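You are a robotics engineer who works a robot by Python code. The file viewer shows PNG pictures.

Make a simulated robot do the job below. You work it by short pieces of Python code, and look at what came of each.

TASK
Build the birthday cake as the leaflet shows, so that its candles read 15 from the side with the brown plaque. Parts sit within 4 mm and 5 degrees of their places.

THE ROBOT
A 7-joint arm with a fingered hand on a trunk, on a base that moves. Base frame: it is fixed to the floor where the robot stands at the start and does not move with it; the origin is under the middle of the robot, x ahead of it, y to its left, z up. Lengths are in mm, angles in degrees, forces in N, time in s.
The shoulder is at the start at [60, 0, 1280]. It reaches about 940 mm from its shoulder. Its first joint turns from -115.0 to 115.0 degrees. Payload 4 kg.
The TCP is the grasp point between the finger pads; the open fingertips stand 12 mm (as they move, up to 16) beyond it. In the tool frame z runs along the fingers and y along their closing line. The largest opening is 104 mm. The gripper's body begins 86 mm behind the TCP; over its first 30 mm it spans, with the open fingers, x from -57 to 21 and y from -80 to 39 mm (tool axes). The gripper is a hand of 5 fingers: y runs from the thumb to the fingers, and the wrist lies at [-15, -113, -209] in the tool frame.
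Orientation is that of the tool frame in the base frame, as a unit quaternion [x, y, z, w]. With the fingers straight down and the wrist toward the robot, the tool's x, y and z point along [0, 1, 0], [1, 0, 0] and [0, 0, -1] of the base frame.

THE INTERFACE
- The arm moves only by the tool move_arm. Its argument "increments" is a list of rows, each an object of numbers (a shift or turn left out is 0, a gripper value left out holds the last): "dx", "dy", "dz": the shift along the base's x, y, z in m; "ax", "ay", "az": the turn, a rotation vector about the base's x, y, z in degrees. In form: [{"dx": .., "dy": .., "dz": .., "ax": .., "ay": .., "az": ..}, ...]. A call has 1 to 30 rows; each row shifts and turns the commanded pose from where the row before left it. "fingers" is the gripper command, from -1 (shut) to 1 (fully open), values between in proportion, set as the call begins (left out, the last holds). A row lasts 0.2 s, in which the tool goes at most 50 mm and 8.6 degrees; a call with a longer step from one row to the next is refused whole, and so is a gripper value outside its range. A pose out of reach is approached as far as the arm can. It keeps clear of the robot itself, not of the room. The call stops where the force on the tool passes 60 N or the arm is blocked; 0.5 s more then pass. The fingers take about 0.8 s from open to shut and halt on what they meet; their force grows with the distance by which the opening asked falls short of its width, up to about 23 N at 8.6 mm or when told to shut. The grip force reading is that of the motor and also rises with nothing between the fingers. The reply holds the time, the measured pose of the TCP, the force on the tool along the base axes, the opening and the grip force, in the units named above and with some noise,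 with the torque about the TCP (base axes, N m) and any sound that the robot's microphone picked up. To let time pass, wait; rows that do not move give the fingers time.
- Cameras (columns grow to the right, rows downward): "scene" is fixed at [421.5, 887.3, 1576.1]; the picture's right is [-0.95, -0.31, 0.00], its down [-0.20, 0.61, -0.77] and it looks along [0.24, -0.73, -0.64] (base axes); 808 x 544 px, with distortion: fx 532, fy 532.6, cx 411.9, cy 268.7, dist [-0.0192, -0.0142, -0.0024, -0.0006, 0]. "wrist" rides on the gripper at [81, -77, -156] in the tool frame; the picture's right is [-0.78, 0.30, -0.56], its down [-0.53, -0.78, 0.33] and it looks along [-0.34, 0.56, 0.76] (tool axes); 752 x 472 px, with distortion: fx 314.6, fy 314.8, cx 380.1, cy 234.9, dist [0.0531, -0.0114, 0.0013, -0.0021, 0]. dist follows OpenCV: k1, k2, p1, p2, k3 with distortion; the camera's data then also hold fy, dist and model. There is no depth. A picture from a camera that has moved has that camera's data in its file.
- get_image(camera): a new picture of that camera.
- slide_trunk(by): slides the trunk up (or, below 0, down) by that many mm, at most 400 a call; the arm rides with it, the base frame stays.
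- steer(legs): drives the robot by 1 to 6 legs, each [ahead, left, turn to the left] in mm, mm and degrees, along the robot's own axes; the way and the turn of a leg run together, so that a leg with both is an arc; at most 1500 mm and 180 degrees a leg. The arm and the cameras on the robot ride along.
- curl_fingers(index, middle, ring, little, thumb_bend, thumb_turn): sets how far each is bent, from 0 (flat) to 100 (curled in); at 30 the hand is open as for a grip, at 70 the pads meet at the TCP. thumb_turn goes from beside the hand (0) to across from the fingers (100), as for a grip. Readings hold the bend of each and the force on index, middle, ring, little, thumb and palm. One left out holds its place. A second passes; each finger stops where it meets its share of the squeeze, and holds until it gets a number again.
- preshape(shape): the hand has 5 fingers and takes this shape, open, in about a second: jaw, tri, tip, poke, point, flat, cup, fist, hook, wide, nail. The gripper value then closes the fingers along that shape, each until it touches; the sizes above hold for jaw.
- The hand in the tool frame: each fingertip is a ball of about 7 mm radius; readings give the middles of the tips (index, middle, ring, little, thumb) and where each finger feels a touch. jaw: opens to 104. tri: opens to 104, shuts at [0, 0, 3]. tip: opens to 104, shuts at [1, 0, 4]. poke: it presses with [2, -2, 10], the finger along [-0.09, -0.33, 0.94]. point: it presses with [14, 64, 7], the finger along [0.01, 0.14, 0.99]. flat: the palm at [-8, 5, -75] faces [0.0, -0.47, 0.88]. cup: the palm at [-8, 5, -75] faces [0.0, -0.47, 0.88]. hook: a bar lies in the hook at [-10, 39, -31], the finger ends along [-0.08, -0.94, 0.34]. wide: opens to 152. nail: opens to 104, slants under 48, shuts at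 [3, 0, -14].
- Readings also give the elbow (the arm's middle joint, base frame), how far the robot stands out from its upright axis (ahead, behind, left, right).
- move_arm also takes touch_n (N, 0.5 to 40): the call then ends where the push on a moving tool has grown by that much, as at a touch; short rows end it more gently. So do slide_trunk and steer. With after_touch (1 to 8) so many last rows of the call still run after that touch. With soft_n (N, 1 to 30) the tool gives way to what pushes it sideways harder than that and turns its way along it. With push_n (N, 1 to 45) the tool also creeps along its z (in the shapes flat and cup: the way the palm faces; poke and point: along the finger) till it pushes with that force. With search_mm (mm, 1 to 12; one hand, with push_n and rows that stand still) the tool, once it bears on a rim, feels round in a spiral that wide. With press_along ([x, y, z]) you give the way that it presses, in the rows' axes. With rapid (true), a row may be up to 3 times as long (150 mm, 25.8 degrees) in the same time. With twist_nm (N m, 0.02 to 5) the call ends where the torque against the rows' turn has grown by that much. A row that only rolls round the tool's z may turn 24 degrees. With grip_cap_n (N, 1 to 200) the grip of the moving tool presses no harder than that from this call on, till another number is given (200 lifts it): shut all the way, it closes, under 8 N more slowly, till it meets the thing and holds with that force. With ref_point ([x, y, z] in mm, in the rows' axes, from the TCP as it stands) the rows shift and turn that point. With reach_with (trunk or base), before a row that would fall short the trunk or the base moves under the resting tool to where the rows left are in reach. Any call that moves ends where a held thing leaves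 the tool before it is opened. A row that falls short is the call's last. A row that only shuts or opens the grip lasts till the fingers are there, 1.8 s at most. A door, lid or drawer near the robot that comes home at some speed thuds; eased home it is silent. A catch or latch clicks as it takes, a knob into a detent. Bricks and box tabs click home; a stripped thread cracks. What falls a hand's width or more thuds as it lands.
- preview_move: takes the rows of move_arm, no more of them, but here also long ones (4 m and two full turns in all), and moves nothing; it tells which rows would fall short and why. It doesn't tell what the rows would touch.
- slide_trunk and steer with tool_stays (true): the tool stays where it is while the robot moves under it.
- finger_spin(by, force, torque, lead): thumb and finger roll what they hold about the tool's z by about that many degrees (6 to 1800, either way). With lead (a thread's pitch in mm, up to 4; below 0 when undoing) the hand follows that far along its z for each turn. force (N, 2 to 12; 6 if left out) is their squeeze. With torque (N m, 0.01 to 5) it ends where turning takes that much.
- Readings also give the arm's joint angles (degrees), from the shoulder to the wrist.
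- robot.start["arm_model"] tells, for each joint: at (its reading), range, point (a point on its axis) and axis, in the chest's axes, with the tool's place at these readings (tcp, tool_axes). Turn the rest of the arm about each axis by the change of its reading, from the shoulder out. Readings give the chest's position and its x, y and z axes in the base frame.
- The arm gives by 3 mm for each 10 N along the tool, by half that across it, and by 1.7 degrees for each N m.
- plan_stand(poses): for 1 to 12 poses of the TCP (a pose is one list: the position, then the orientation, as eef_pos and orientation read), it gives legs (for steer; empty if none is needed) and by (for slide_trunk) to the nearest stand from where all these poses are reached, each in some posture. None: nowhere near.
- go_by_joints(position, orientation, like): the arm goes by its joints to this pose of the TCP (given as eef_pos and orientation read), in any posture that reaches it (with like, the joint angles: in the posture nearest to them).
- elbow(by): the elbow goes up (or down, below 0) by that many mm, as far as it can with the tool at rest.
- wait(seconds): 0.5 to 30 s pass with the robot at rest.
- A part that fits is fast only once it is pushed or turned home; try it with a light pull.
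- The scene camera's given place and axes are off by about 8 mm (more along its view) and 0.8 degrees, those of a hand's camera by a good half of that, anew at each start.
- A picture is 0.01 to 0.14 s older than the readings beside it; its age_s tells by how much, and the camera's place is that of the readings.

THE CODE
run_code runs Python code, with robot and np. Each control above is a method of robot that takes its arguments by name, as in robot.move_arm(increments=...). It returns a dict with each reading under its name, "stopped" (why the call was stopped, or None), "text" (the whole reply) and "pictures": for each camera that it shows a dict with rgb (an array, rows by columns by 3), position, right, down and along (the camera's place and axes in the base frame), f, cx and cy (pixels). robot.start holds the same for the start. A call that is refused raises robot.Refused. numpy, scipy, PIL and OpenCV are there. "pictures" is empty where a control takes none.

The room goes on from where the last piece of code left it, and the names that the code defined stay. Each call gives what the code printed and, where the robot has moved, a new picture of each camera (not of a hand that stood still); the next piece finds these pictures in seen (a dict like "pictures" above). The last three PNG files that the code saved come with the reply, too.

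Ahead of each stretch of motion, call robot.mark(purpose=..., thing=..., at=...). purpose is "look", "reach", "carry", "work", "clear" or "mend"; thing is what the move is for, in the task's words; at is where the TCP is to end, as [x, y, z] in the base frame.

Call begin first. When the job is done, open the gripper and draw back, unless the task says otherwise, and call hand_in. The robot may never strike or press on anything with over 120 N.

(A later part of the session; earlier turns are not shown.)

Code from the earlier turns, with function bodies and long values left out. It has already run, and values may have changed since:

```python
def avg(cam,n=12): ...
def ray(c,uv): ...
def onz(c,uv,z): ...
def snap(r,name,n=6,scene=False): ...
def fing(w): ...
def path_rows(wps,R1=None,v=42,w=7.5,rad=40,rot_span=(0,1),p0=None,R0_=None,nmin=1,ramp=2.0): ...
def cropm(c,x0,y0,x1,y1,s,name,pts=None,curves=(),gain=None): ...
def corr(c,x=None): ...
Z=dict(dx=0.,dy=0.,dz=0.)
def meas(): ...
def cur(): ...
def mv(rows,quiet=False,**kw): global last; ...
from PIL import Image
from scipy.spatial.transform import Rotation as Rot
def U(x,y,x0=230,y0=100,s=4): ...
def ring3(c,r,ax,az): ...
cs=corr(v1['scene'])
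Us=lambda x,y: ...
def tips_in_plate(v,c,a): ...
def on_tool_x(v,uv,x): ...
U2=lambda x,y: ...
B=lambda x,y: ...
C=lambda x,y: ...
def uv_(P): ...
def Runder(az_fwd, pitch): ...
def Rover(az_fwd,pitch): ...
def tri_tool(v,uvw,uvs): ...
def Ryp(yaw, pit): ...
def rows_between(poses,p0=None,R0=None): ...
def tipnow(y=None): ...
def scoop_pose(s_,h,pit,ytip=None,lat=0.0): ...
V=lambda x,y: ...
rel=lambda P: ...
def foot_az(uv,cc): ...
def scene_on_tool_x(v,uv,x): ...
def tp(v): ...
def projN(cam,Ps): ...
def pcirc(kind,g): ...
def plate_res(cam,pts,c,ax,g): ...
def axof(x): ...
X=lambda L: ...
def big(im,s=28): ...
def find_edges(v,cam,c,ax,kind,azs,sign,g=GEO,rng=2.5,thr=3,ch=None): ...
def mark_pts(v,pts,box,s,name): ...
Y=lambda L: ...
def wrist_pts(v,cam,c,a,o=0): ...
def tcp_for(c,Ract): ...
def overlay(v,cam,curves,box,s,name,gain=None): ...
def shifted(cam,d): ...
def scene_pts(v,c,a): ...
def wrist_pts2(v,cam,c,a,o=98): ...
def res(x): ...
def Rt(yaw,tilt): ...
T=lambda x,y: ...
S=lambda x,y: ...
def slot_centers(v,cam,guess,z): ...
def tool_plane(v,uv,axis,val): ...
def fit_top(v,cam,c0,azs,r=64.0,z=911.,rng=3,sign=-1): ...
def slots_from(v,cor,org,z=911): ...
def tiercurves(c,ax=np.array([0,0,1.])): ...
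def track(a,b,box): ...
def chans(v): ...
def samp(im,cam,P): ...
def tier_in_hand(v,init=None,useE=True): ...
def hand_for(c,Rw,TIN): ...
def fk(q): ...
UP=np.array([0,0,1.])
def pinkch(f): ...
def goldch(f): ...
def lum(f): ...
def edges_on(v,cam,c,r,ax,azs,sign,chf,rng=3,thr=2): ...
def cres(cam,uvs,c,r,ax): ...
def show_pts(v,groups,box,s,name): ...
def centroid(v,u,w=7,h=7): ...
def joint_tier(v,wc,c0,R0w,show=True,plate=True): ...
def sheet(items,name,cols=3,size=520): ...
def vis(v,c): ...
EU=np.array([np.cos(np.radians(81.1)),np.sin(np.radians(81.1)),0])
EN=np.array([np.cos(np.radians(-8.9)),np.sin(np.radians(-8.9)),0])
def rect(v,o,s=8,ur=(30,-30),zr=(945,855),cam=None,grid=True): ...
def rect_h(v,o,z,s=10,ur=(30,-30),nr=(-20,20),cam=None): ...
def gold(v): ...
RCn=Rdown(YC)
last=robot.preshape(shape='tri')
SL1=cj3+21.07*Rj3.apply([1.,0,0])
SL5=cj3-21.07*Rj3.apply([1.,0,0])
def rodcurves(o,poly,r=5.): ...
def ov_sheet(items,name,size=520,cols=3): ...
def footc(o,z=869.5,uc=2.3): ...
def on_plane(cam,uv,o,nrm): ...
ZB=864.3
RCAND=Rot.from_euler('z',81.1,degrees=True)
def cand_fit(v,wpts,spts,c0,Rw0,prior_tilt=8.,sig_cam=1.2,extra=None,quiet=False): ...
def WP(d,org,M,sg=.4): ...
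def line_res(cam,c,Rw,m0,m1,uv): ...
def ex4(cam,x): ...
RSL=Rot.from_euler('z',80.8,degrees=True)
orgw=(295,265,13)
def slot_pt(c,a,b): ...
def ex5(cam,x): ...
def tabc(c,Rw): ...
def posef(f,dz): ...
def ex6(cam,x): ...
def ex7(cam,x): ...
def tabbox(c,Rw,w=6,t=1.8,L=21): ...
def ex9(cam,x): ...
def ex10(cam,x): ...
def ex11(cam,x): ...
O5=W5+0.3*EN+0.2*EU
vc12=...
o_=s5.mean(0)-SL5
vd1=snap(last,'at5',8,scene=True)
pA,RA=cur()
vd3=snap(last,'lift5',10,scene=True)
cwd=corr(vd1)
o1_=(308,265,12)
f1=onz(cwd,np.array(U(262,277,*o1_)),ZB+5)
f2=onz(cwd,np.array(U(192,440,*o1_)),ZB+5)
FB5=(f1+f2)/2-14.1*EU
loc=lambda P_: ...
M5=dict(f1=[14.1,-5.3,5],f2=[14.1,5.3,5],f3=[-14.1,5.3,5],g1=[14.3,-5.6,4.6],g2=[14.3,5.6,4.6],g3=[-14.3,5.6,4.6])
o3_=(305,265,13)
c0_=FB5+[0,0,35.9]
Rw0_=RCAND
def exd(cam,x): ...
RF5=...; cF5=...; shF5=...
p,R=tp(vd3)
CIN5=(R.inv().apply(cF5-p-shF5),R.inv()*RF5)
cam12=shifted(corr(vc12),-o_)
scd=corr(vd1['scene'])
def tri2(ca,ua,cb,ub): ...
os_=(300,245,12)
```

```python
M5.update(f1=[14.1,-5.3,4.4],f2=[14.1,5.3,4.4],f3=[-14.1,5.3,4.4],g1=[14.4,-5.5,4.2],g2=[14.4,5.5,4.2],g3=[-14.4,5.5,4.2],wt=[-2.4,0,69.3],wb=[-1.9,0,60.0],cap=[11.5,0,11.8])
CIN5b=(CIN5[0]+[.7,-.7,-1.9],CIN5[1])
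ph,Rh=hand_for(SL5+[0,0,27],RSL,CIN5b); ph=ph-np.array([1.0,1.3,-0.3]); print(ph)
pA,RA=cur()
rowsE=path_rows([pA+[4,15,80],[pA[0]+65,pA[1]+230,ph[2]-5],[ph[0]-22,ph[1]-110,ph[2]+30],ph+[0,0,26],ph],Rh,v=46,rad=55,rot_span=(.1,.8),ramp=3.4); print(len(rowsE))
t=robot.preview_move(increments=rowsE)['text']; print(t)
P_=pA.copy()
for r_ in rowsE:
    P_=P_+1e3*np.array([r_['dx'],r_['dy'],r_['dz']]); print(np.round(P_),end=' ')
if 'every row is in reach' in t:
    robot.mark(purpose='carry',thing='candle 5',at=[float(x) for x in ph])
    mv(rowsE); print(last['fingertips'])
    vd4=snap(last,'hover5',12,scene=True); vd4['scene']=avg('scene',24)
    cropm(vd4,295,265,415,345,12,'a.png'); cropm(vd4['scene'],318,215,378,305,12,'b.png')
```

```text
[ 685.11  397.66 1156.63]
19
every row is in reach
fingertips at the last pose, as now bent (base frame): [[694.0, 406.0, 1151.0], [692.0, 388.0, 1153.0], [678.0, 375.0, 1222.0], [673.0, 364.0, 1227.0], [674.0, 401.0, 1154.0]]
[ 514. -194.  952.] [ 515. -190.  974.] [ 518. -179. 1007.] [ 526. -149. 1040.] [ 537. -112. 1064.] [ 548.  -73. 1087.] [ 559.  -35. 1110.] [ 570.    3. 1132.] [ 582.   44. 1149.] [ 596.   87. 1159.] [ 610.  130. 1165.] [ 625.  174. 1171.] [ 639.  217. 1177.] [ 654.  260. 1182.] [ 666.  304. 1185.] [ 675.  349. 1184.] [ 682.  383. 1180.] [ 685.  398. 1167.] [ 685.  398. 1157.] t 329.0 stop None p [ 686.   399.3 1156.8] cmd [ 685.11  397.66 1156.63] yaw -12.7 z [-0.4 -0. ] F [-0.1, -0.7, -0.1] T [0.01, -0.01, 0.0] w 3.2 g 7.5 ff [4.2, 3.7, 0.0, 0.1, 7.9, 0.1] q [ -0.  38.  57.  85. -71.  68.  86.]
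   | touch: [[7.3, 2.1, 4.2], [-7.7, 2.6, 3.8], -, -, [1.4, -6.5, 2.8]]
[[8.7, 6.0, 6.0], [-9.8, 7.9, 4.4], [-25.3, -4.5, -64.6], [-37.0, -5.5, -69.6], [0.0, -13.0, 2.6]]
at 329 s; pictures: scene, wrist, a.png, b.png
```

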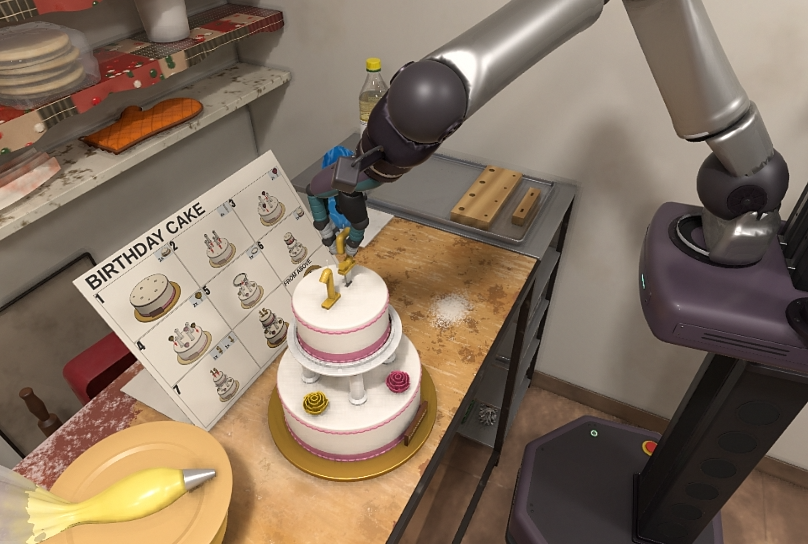

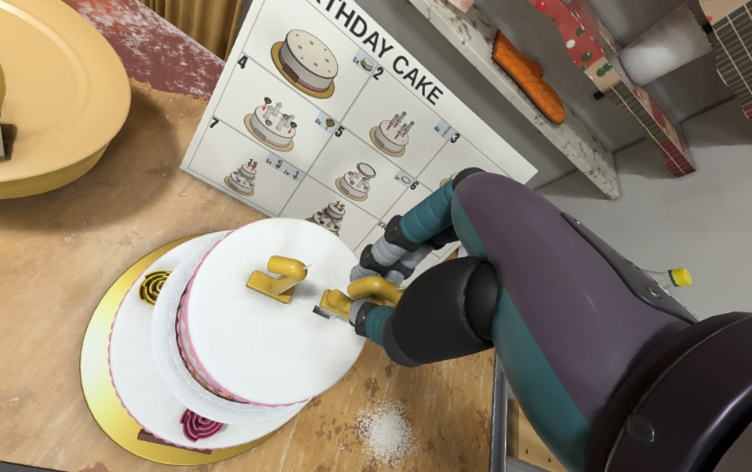

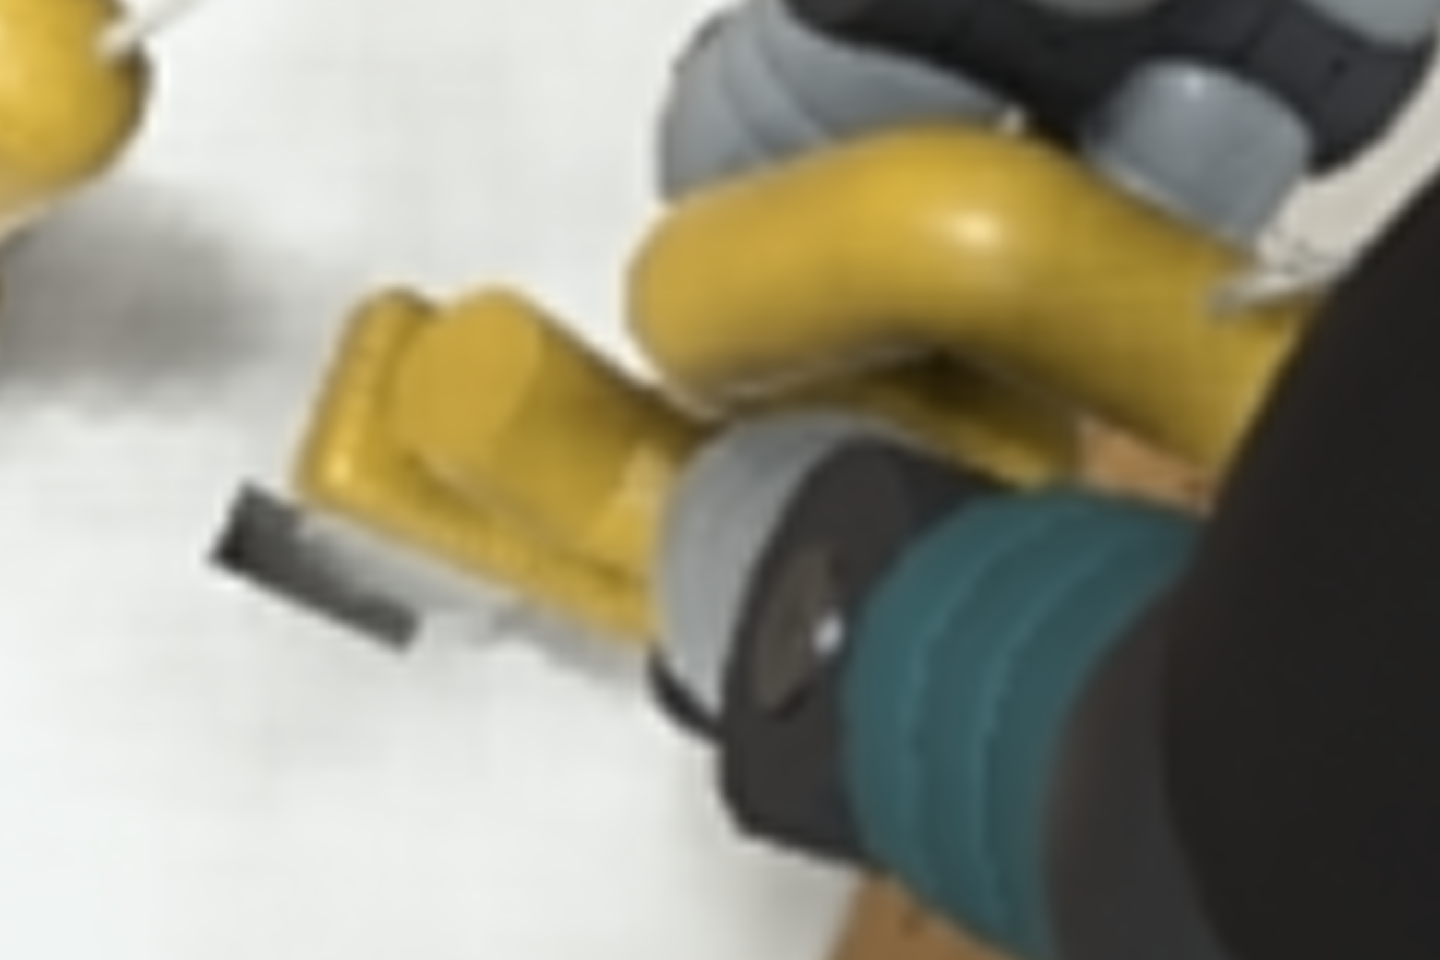

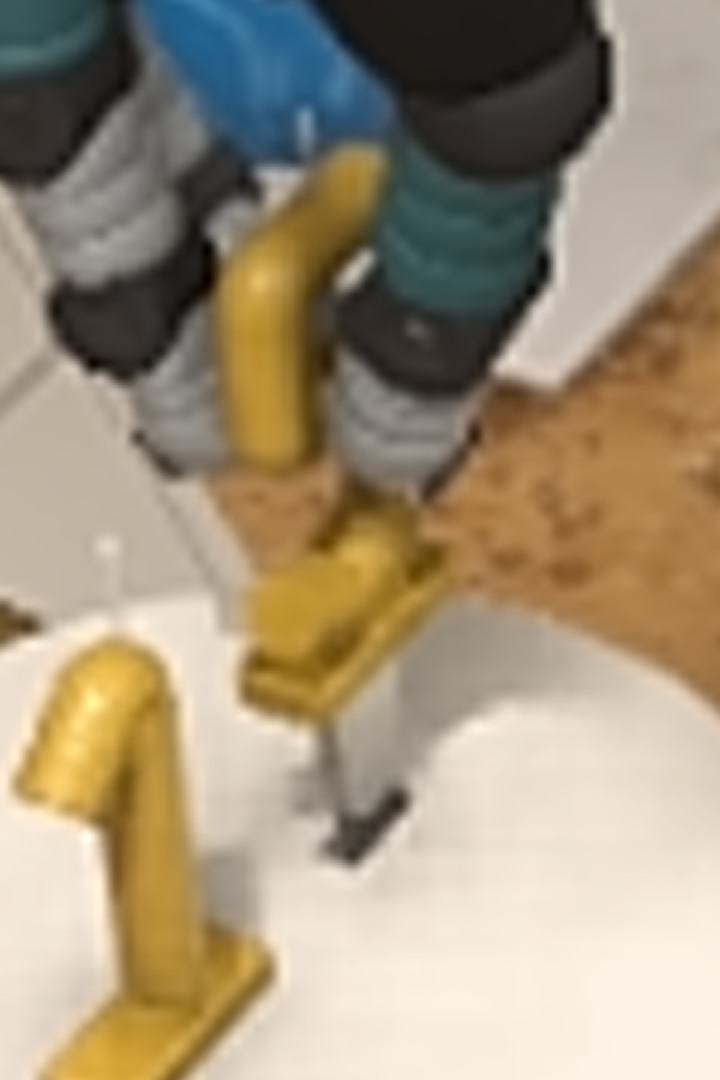

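```python
ow=(295,265,12); osn=(318,215,12)
sl_obs=[(slot_pt(SL5,1,1),(247,483)),(slot_pt(SL5,1,-1),(208,560)),(slot_pt(SL5,-1,-1),(405,655))]
sc_=corr(vd4['scene'])
p,R=tp(vd4); c0_=p+R.apply(CIN5b[0]); Rw0_=R*CIN5b[1]; print('predicted',c0_,p)
def exe(cam,x):
    Rw=Rot.from_rotvec(np.radians(x[3:6]))*Rw0_; c=c0_+x[:3]
    o=[(x[2]-x[8])/1.5,line_res(cam,c,Rw,M5['f2'],M5['f3'],np.array(U(620,610,*ow)))/.3]
    for P_,uv in sl_obs: o+=list((projN(cam,[P_])[0]-U(*uv,*ow))/.25)
    return np.array(o)
cK,RK,shK=cand_fit(vd4,WP(dict(f1=(395,300),f2=(338,468),cap=(470,372),wb=(1215,305)),ow,M5),WP(dict(g1=(243,672),g2=(320,698),g3=(452,557),wt=(307,110)),osn,M5,.35),c0_,Rw0_,sig_cam=1.2,extra=exe)
tip=cK+RK.apply([0,0,-21]); print('tip',tip,'offset u,n',(tip-SL5)@EU,(tip-SL5)@EN,'foot',(cK-SL5)@EU,(cK-SL5)@EN)
sl45=np.array([slot_pt(SL5,a,b) for a in(1,-1) for b in (1,-1)])
overlay(vd4['scene'],sc_,[tabbox(cK,RK),sl45],(335,262,360,290),36,'b.png',gain=(40,220))
overlay(vd4,shifted(corr(vd4),shK),[tabbox(cK,RK),sl45],(308,295,348,325),32,'a.png',gain=(60,250))
```

```text
predicted [ 685.01  398.95 1117.11] [ 686.86  397.68 1156.39]
foot [ 684.99  398.42 1116.  ] axis [ 0.86 -1.34] az 81.5 cam [-0.56  0.19  0.26] sd [0.23 0.33 0.54 0.43 0.29 0.67]
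  res [ 0.7 -1.2 -1.1  1.5 -0.   1.2  0.5 -0.2 -2.3 -0.3 -0.5  0.2  1.  -0.7 -0.   0.8  0.2  0.1 -0.5  0.2  0.2 -0.9 -0.3 -1.6 -0.8  0.4  0.9  0.9 -0.7]
tip [ 684.67  398.92 1095.01] offset u,n -1.1837009851809952 0.5352404412461197 foot -1.6203224408278454 0.9227108322431391
at 329 s; pictures: b.png, a.png
```

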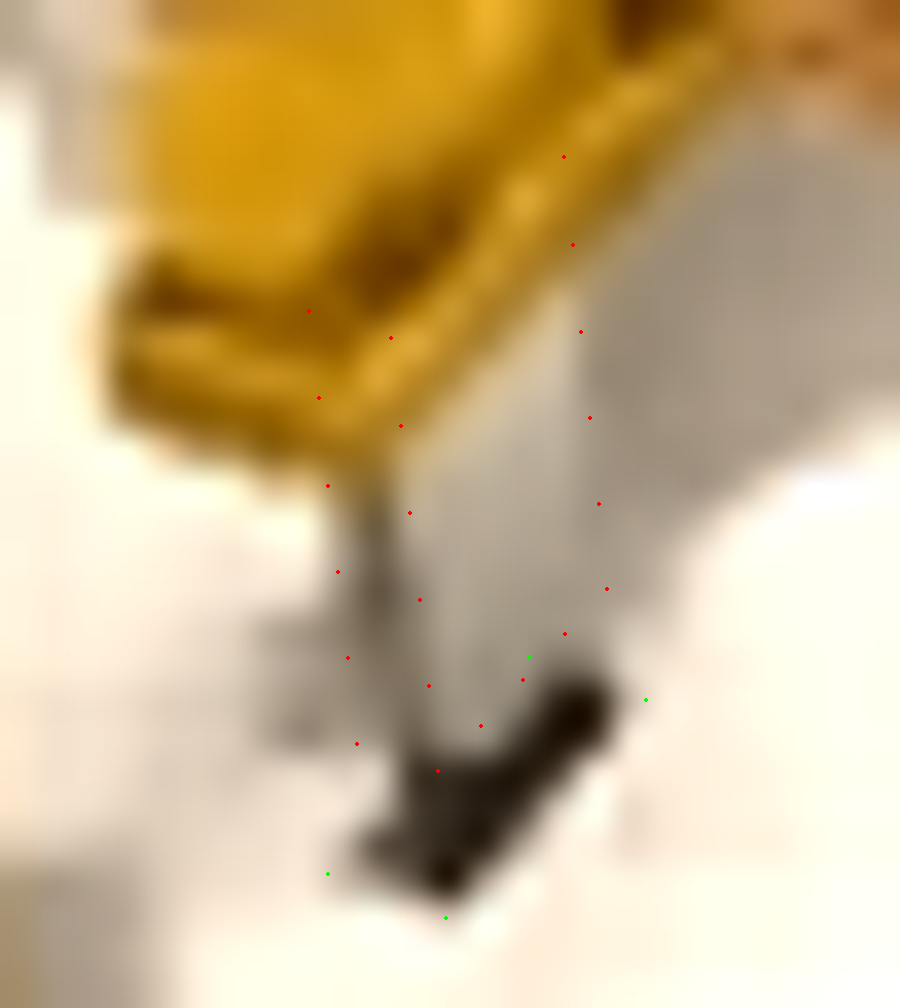

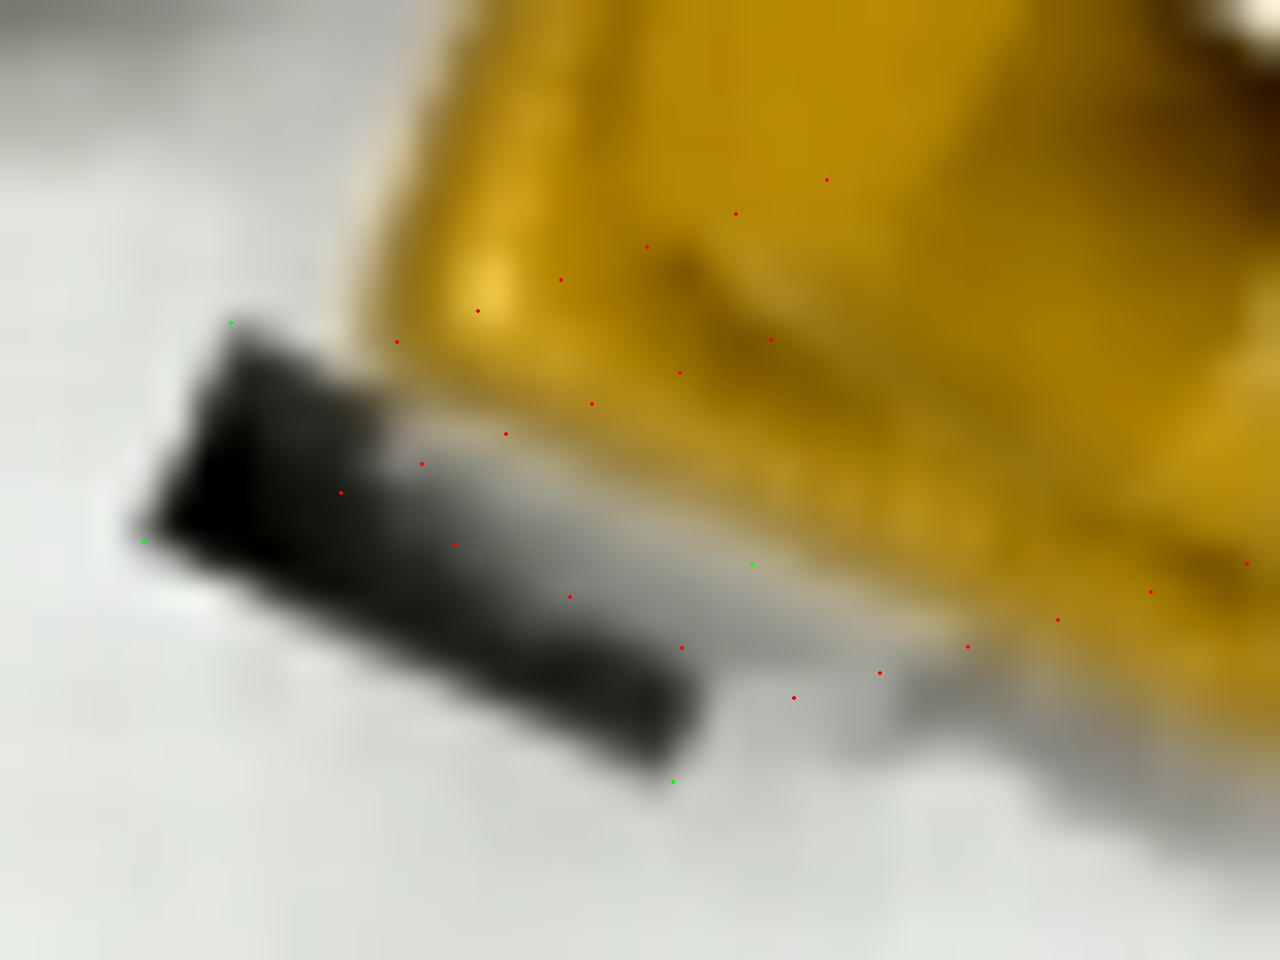

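```python
pA,RA=cur(); piv=tip.copy()
dR=Rot.from_euler('z',-.5,degrees=True)*Rot.from_rotvec(.6*Rot.align_vectors([UP],[RK.apply(UP)])[0].as_rotvec())
sh=0.7*EU-0.55*EN
ps_=[posef(.7,1.2),posef(1,2.4),posef(1,3.4)]
robot.mark(purpose='carry',thing='candle 5',at=[float(x) for x in posef(1,26)[0]])
mv(rows_between(ps_)); print(last['fingertips'])
vd5=snap(last,'hover5b',12,scene=True); vd5['scene']=avg('scene',24)
cropm(vd5,295,265,415,345,12,'a.png'); cropm(vd5['scene'],318,215,378,305,12,'b.png')
```

```text
t 330.0 stop None p [ 685.7  399.2 1153.7] cmd [ 684.12  399.31 1153.25] yaw -13.3 z [-0.2 -1.2] F [-0.1, 0.0, 0.2] T [0.02, 0.02, 0.01] w 3.2 g 6.9 ff [4.4, 3.6, 0.0, 0.0, 7.9, 0.0] q [ -2.  39.  56.  84. -71.  68.  86.]
   | touch: [[7.9, 2.7, 4.0], [-7.9, 3.5, 3.7], -, -, [0.8, -7.0, 3.3]]
[[8.7, 6.0, 6.0], [-9.8, 7.9, 4.4], [-25.3, -4.5, -64.6], [-37.0, -5.5, -69.6], [0.0, -13.0, 2.6]]
at 330 s; pictures: scene, wrist, a.png, b.png
```

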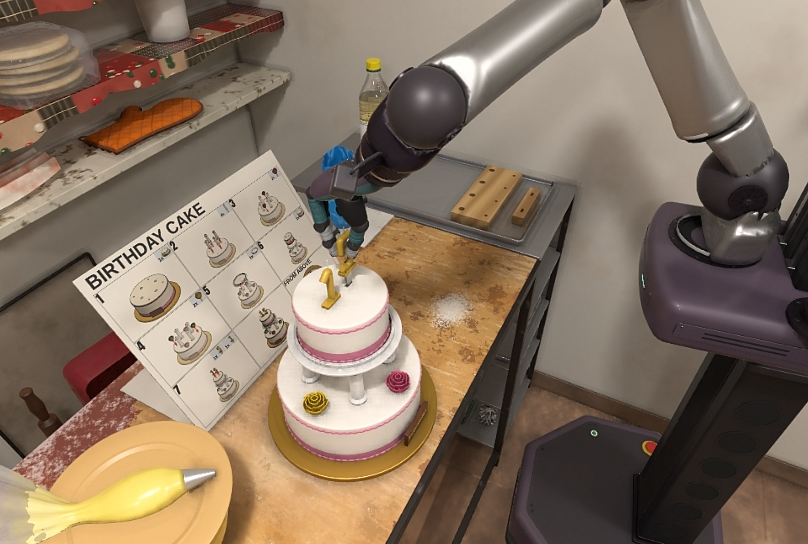

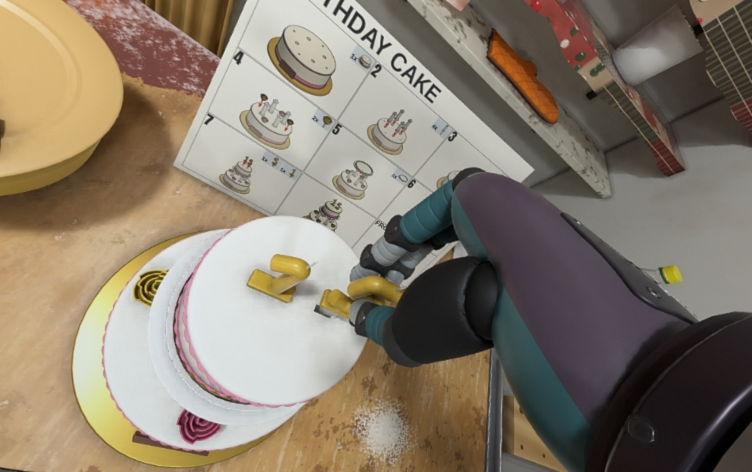

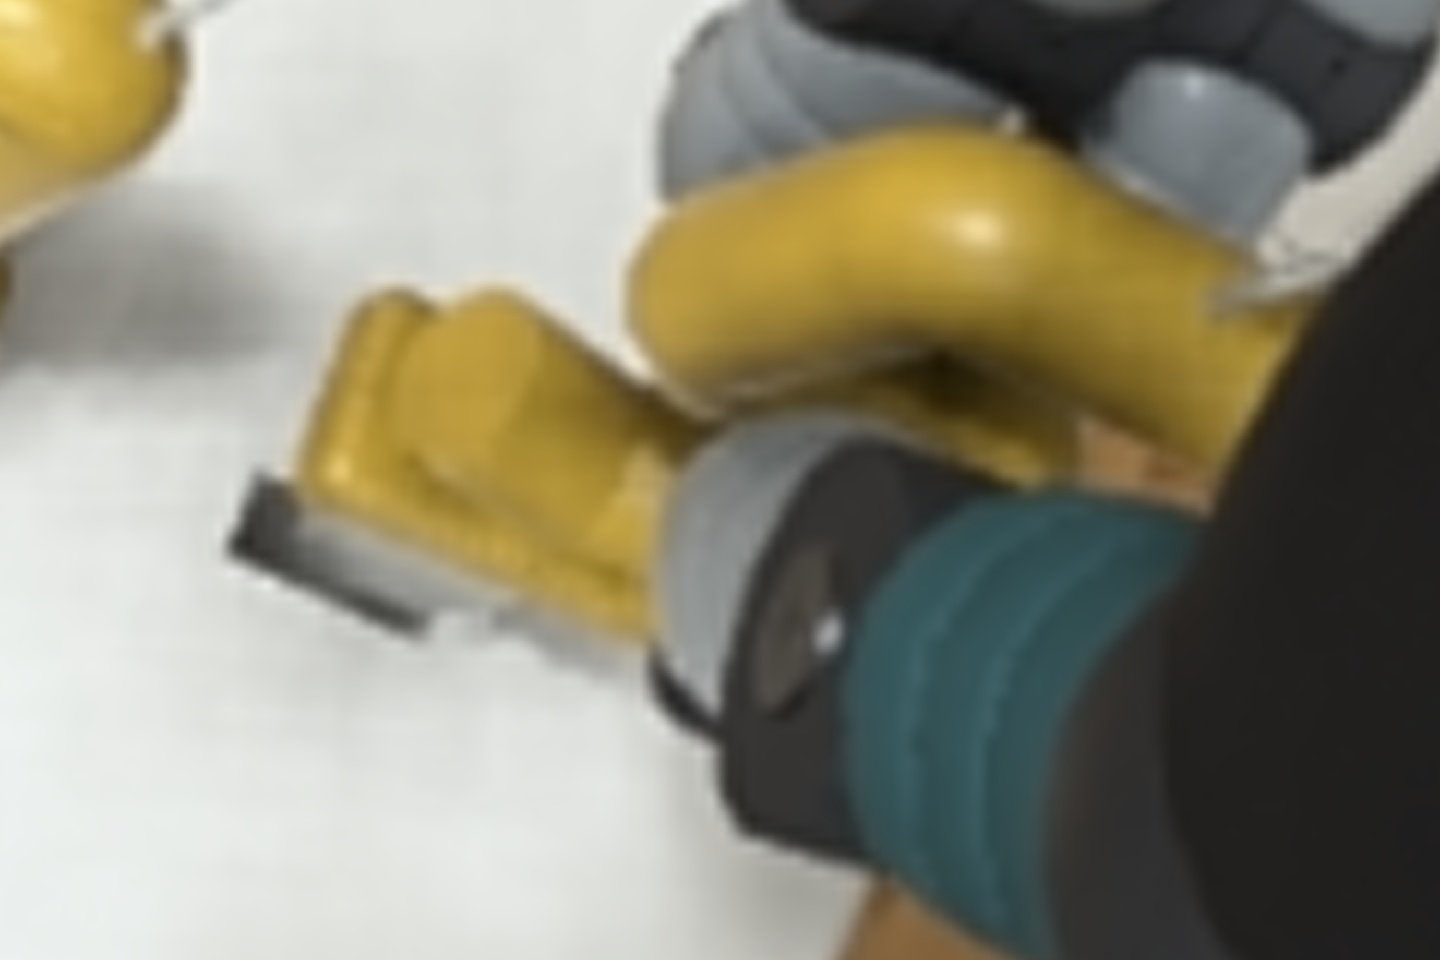

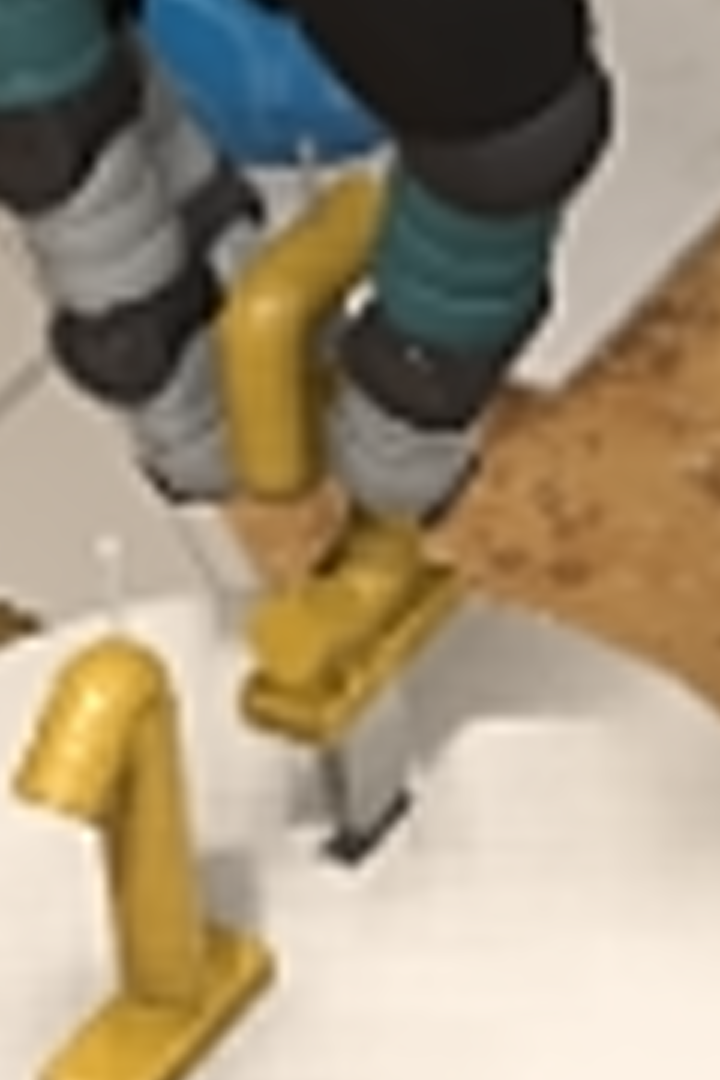

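```python
sl_obs=[(slot_pt(SL5,1,1),(260,470)),(slot_pt(SL5,1,-1),(224,547)),(slot_pt(SL5,-1,-1),(423,642))]
sc_=corr(vd5['scene'])
p,R=tp(vd5); p6,R6=tp(vd4); c0_=p+R.apply(R6.inv().apply(cK-p6-shK)); Rw0_=R*R6.inv()*RK; print('predicted',c0_,p)
cK2,RK2,shK2=cand_fit(vd5,WP(dict(f1=(395,300),f2=(338,468),cap=(470,372),wb=(1215,305)),ow,M5),WP(dict(g1=(246,696),g2=(323,722),g3=(457,580),wt=(306,145)),osn,M5,.35),c0_,Rw0_,sig_cam=1.2,extra=exe)
tip=cK2+RK2.apply([0,0,-21]); print('tip',tip,'offset u,n',(tip-SL5)@EU,(tip-SL5)@EN,'foot',(cK2-SL5)@EU,(cK2-SL5)@EN)
overlay(vd5['scene'],sc_,[tabbox(cK2,RK2),sl45],(335,262,360,290),36,'b.png',gain=(40,220))
overlay(vd5,shifted(corr(vd5),shK2),[tabbox(cK2,RK2),sl45],(308,295,348,325),32,'a.png',gain=(60,250))
```

```text
predicted [ 684.34  398.23 1113.27] [ 685.5   398.42 1153.93]
foot [ 684.77  398.24 1112.45] axis [ 0.81 -0.48] az 80.8 cam [0.18 0.39 0.13] sd [0.24 0.35 0.56 0.43 0.29 0.67]
  res [ 0.8 -1.1 -1.   1.3  0.   1.1  0.2 -0.6 -2.  -0.1 -0.4  0.7  1.  -0.5  0.7  0.2  0.   0.   0.1  0.3  0.1 -0.6 -0.3 -0.9 -0.8  0.4  1.2  0.4 -0.7]
tip [ 684.47  398.42 1091.45] offset u,n -1.7034858796538068 0.4101055588695692 foot -1.8324344591316704 0.7317509048902929
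at 330 s; pictures: b.png, a.png
```

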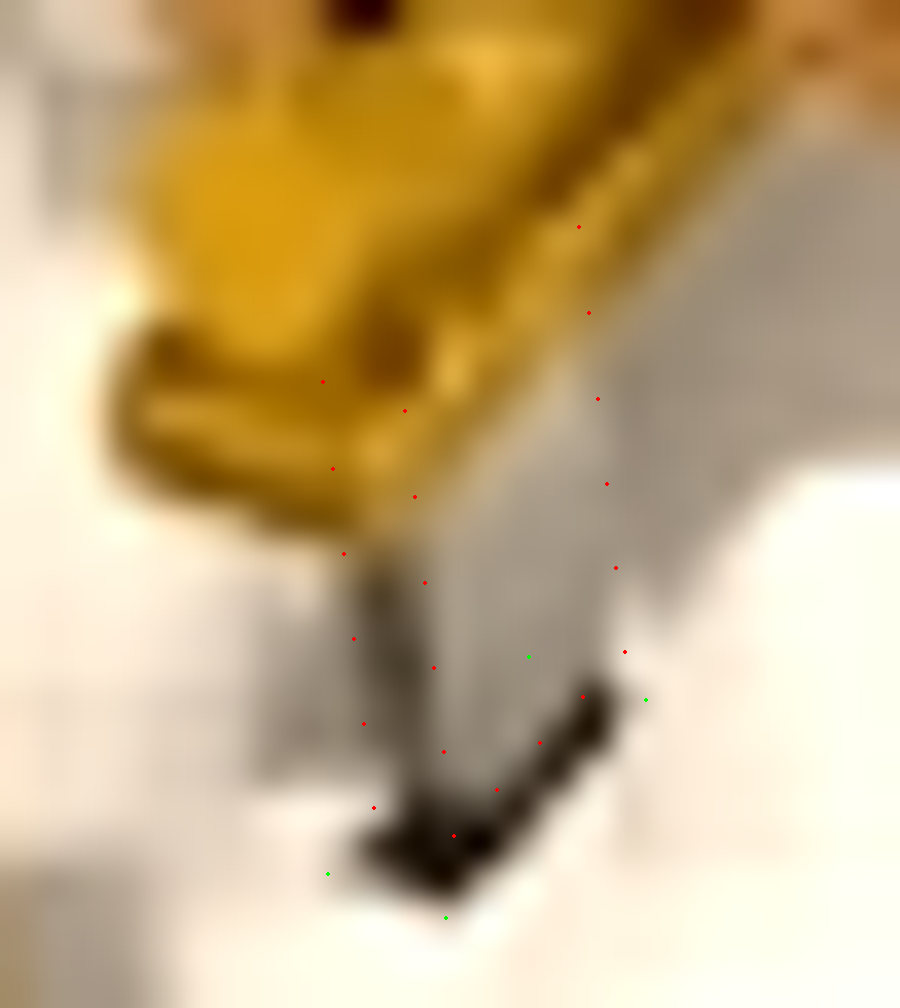

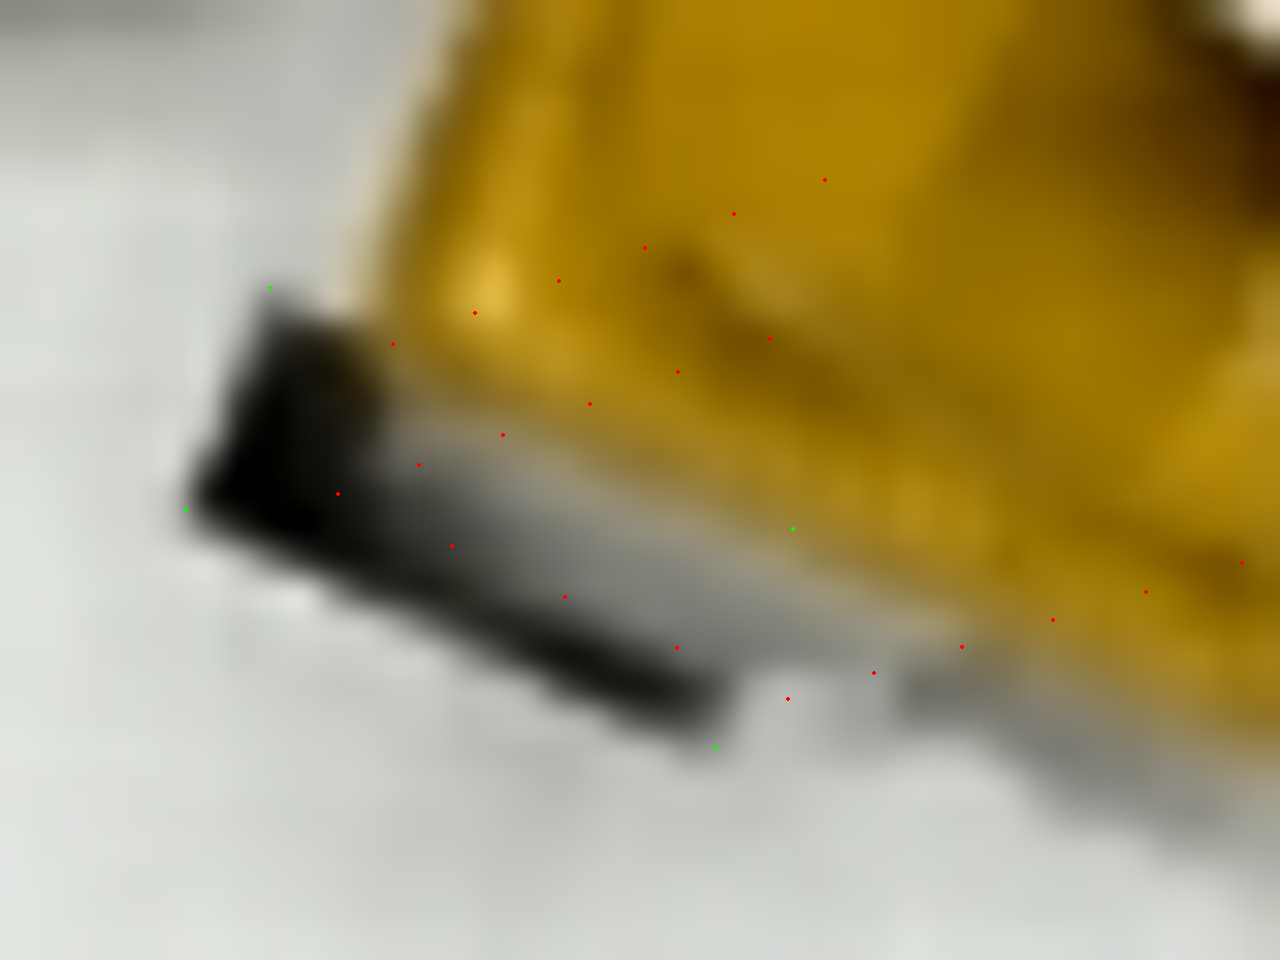

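```python
pA,RA=cur(); piv=tip.copy(); dR=Rot.identity(); sh=0.8*EU-0.65*EN
ps_=[posef(1,z) for z in (.3,1.0,1.8,2.8,4.5,7,10,13.5,17,20,22,23.5,25,26.5)]
z0=meas()[0][2]
mv(rows_between(ps_),touch_n=2.2); print(last['fingertips'],'went',z0-meas()[0][2])
vd6=snap(last,'in5',12,scene=True); vd6['scene']=avg('scene',24)
cropm(vd6,295,265,415,345,12,'a.png'); cropm(vd6['scene'],318,225,378,315,12,'b.png')
```

```text
t 333.3 stop stopped in row 14: the force on the tool changed by as much as was asked; the commanded pose now lies on the row's line, as far along as the tool got p [ 685.   401.5 1129.4] cmd [ 683.6   400.2  1129.39] yaw -13.3 z [-0.2 -1.2] F [0.9, -0.5, 1.2] T [-0.03, 0.01, -0.02] w 3.6 g 7.4 ff [4.4, 3.4, 0.1, 0.0, 8.2, 0.1] q [ -3.  40.  54.  86. -73.  67.  89.]
   | touch: [[7.6, 2.1, 2.3], [-8.8, 2.6, 4.1], -, -, [-0.2, -6.7, 3.1]]
   | stopped in row 14: the force on the tool changed by as much as was asked; the commanded pose now lies on the row's line, as far along as the tool got
[[8.7, 6.0, 6.0], [-9.8, 7.9, 4.4], [-25.3, -4.5, -64.6], [-37.0, -5.5, -69.6], [0.0, -13.0, 2.6]] went 24.299999999999955
at 333 s; pictures: scene, wrist, a.png, b.png
```

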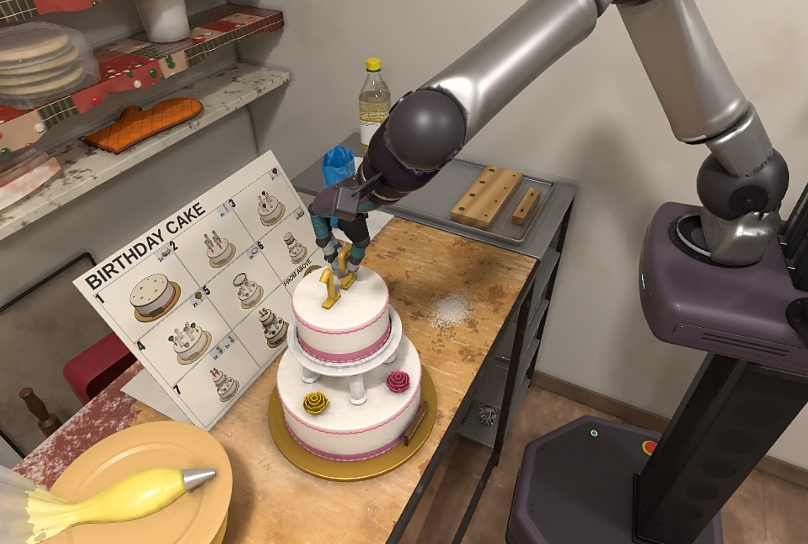

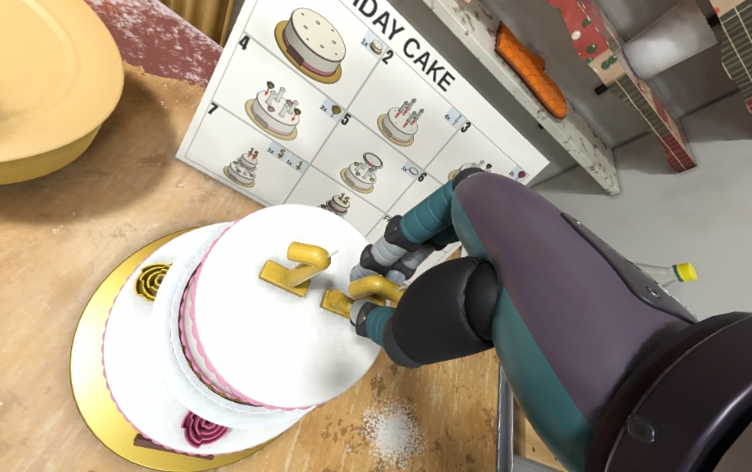

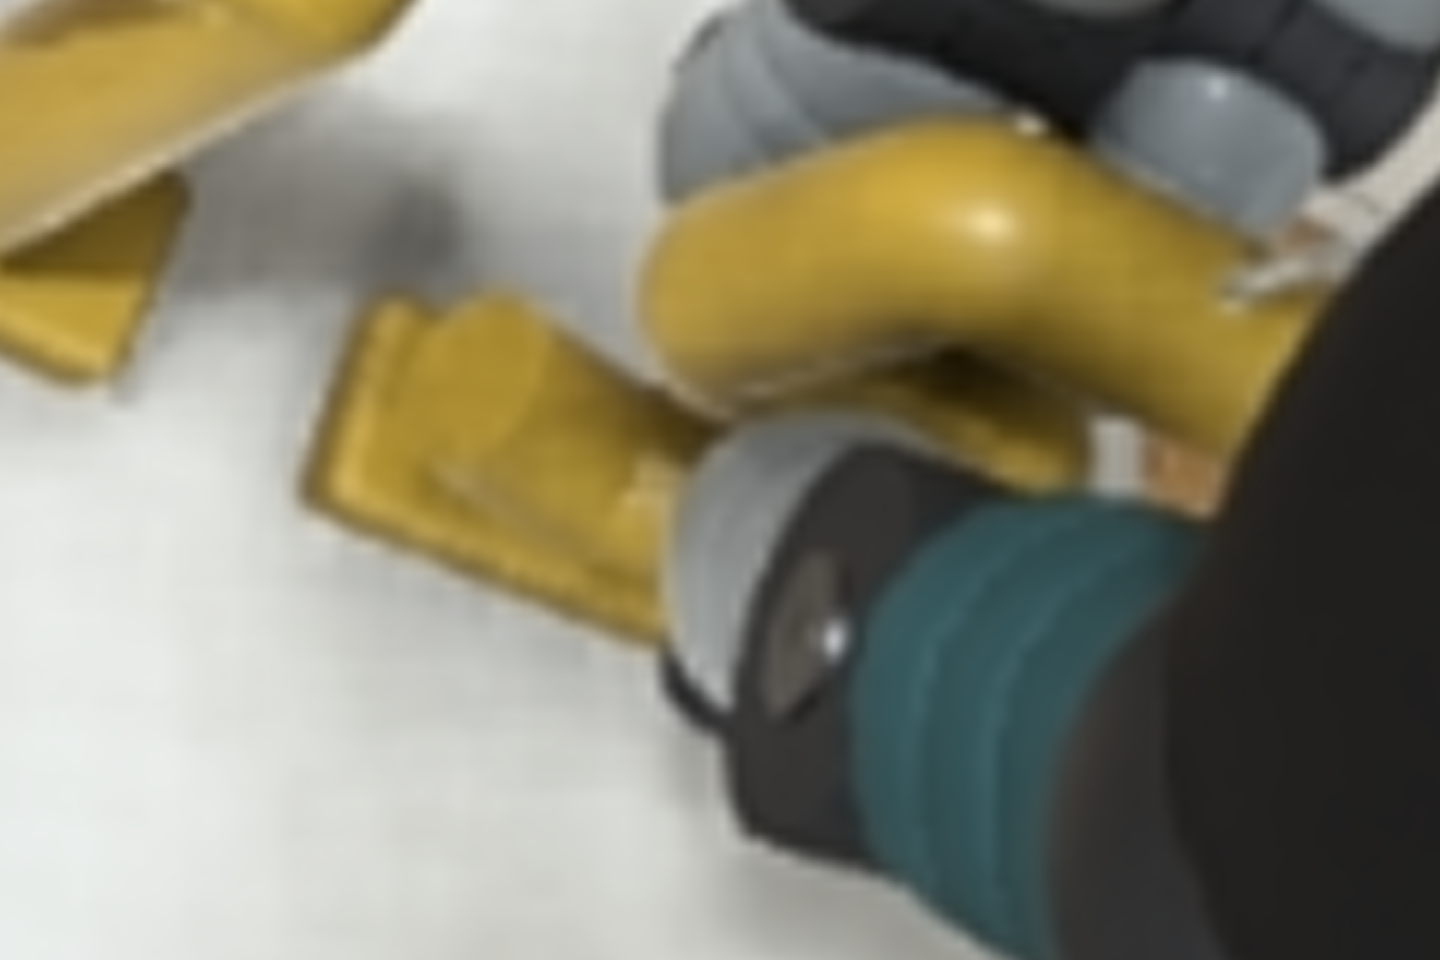

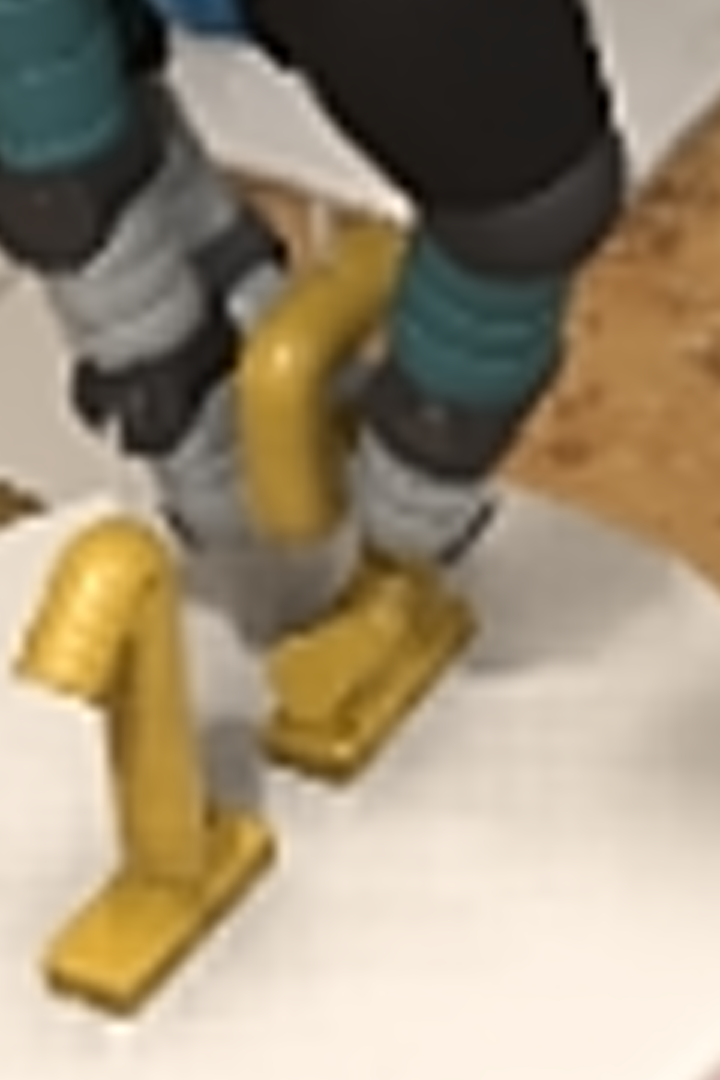

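```python
pA,RA=cur(); pend=np.array([500.,300.,1200.])
rowsF=path_rows([pA+[0,0,75],pend],RCn,v=42,rad=25,rot_span=(.4,1),ramp=2.5); print(len(rowsF))
P_=pA.copy()
for r_ in rowsF:
    P_=P_+1e3*np.array([r_['dx'],r_['dy'],r_['dz']]); print(np.round(P_),end=' ')
t=robot.preview_move(increments=rowsF)['text']; print(t)
if 'every row is in reach' in t:
    robot.mark(purpose='clear',thing='candle 5',at=[float(x) for x in pend])
    mv([Z],fingers=fing(44)); print(last['fingertips'])
    if max(last['finger forces'])<.5:
        mv(rowsF,fingers=1.0)
        ve=snap(last,'final',12,scene=True); ve['scene']=avg('scene',24)
        Image.fromarray(ve['rgb']).resize((1504,944),Image.BICUBIC).save('a.png')
        cropm(ve['scene'],255,235,455,490,4.5,'b.png')
```

```text
9
[ 684.  400. 1141.] [ 684.  400. 1167.] [ 673.  394. 1202.] [ 638.  375. 1203.] [ 603.  356. 1202.] [ 568.  337. 1202.] [ 533.  318. 1201.] [ 510.  305. 1200.] [ 500.  300. 1200.] every row is in reach
fingertips at the last pose, as now bent (base frame): [[509.0, 309.0, 1196.0], [508.0, 291.0, 1198.0], [494.0, 277.0, 1267.0], [490.0, 265.0, 1272.0], [489.0, 303.0, 1198.0]]
t 334.7 stop None p [ 685.   401.4 1129.2] cmd [ 683.6   400.2  1129.39] yaw -13.3 z [-0.2 -1.2] F [0.0, -0.4, 0.2] T [0.02, 0.05, -0.01] w 44.5 g 0.1 ff [0.0, 0.0, 0.0, 0.0, 0.0, 0.1] q [ -3.  40.  54.  86. -73.  67.  89.]
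   | mean force: [0.06, 0.08, 0.25]
[[8.3, 28.9, 4.4], [-8.7, 28.6, 4.1], [-25.5, -6.5, -56.0], [-37.4, -8.7, -62.7], [-0.9, -31.5, 2.8]]
t 337.3 stop None p [ 501.1  302.4 1202.7] cmd [ 500.  300. 1200.] yaw -9.1 z [ 0.1 -0.2] F [0.0, 0.9, -0.4] T [-0.01, 0.0, 0.0] w 99.0 g 0.1 ff [0.0, 0.0, 0.0, 0.0, 0.0, 0.0] q [ 19. -16.  52. 119. -18.  45.  54.]
at 337 s; pictures: scene, wrist, a.png, b.png
```

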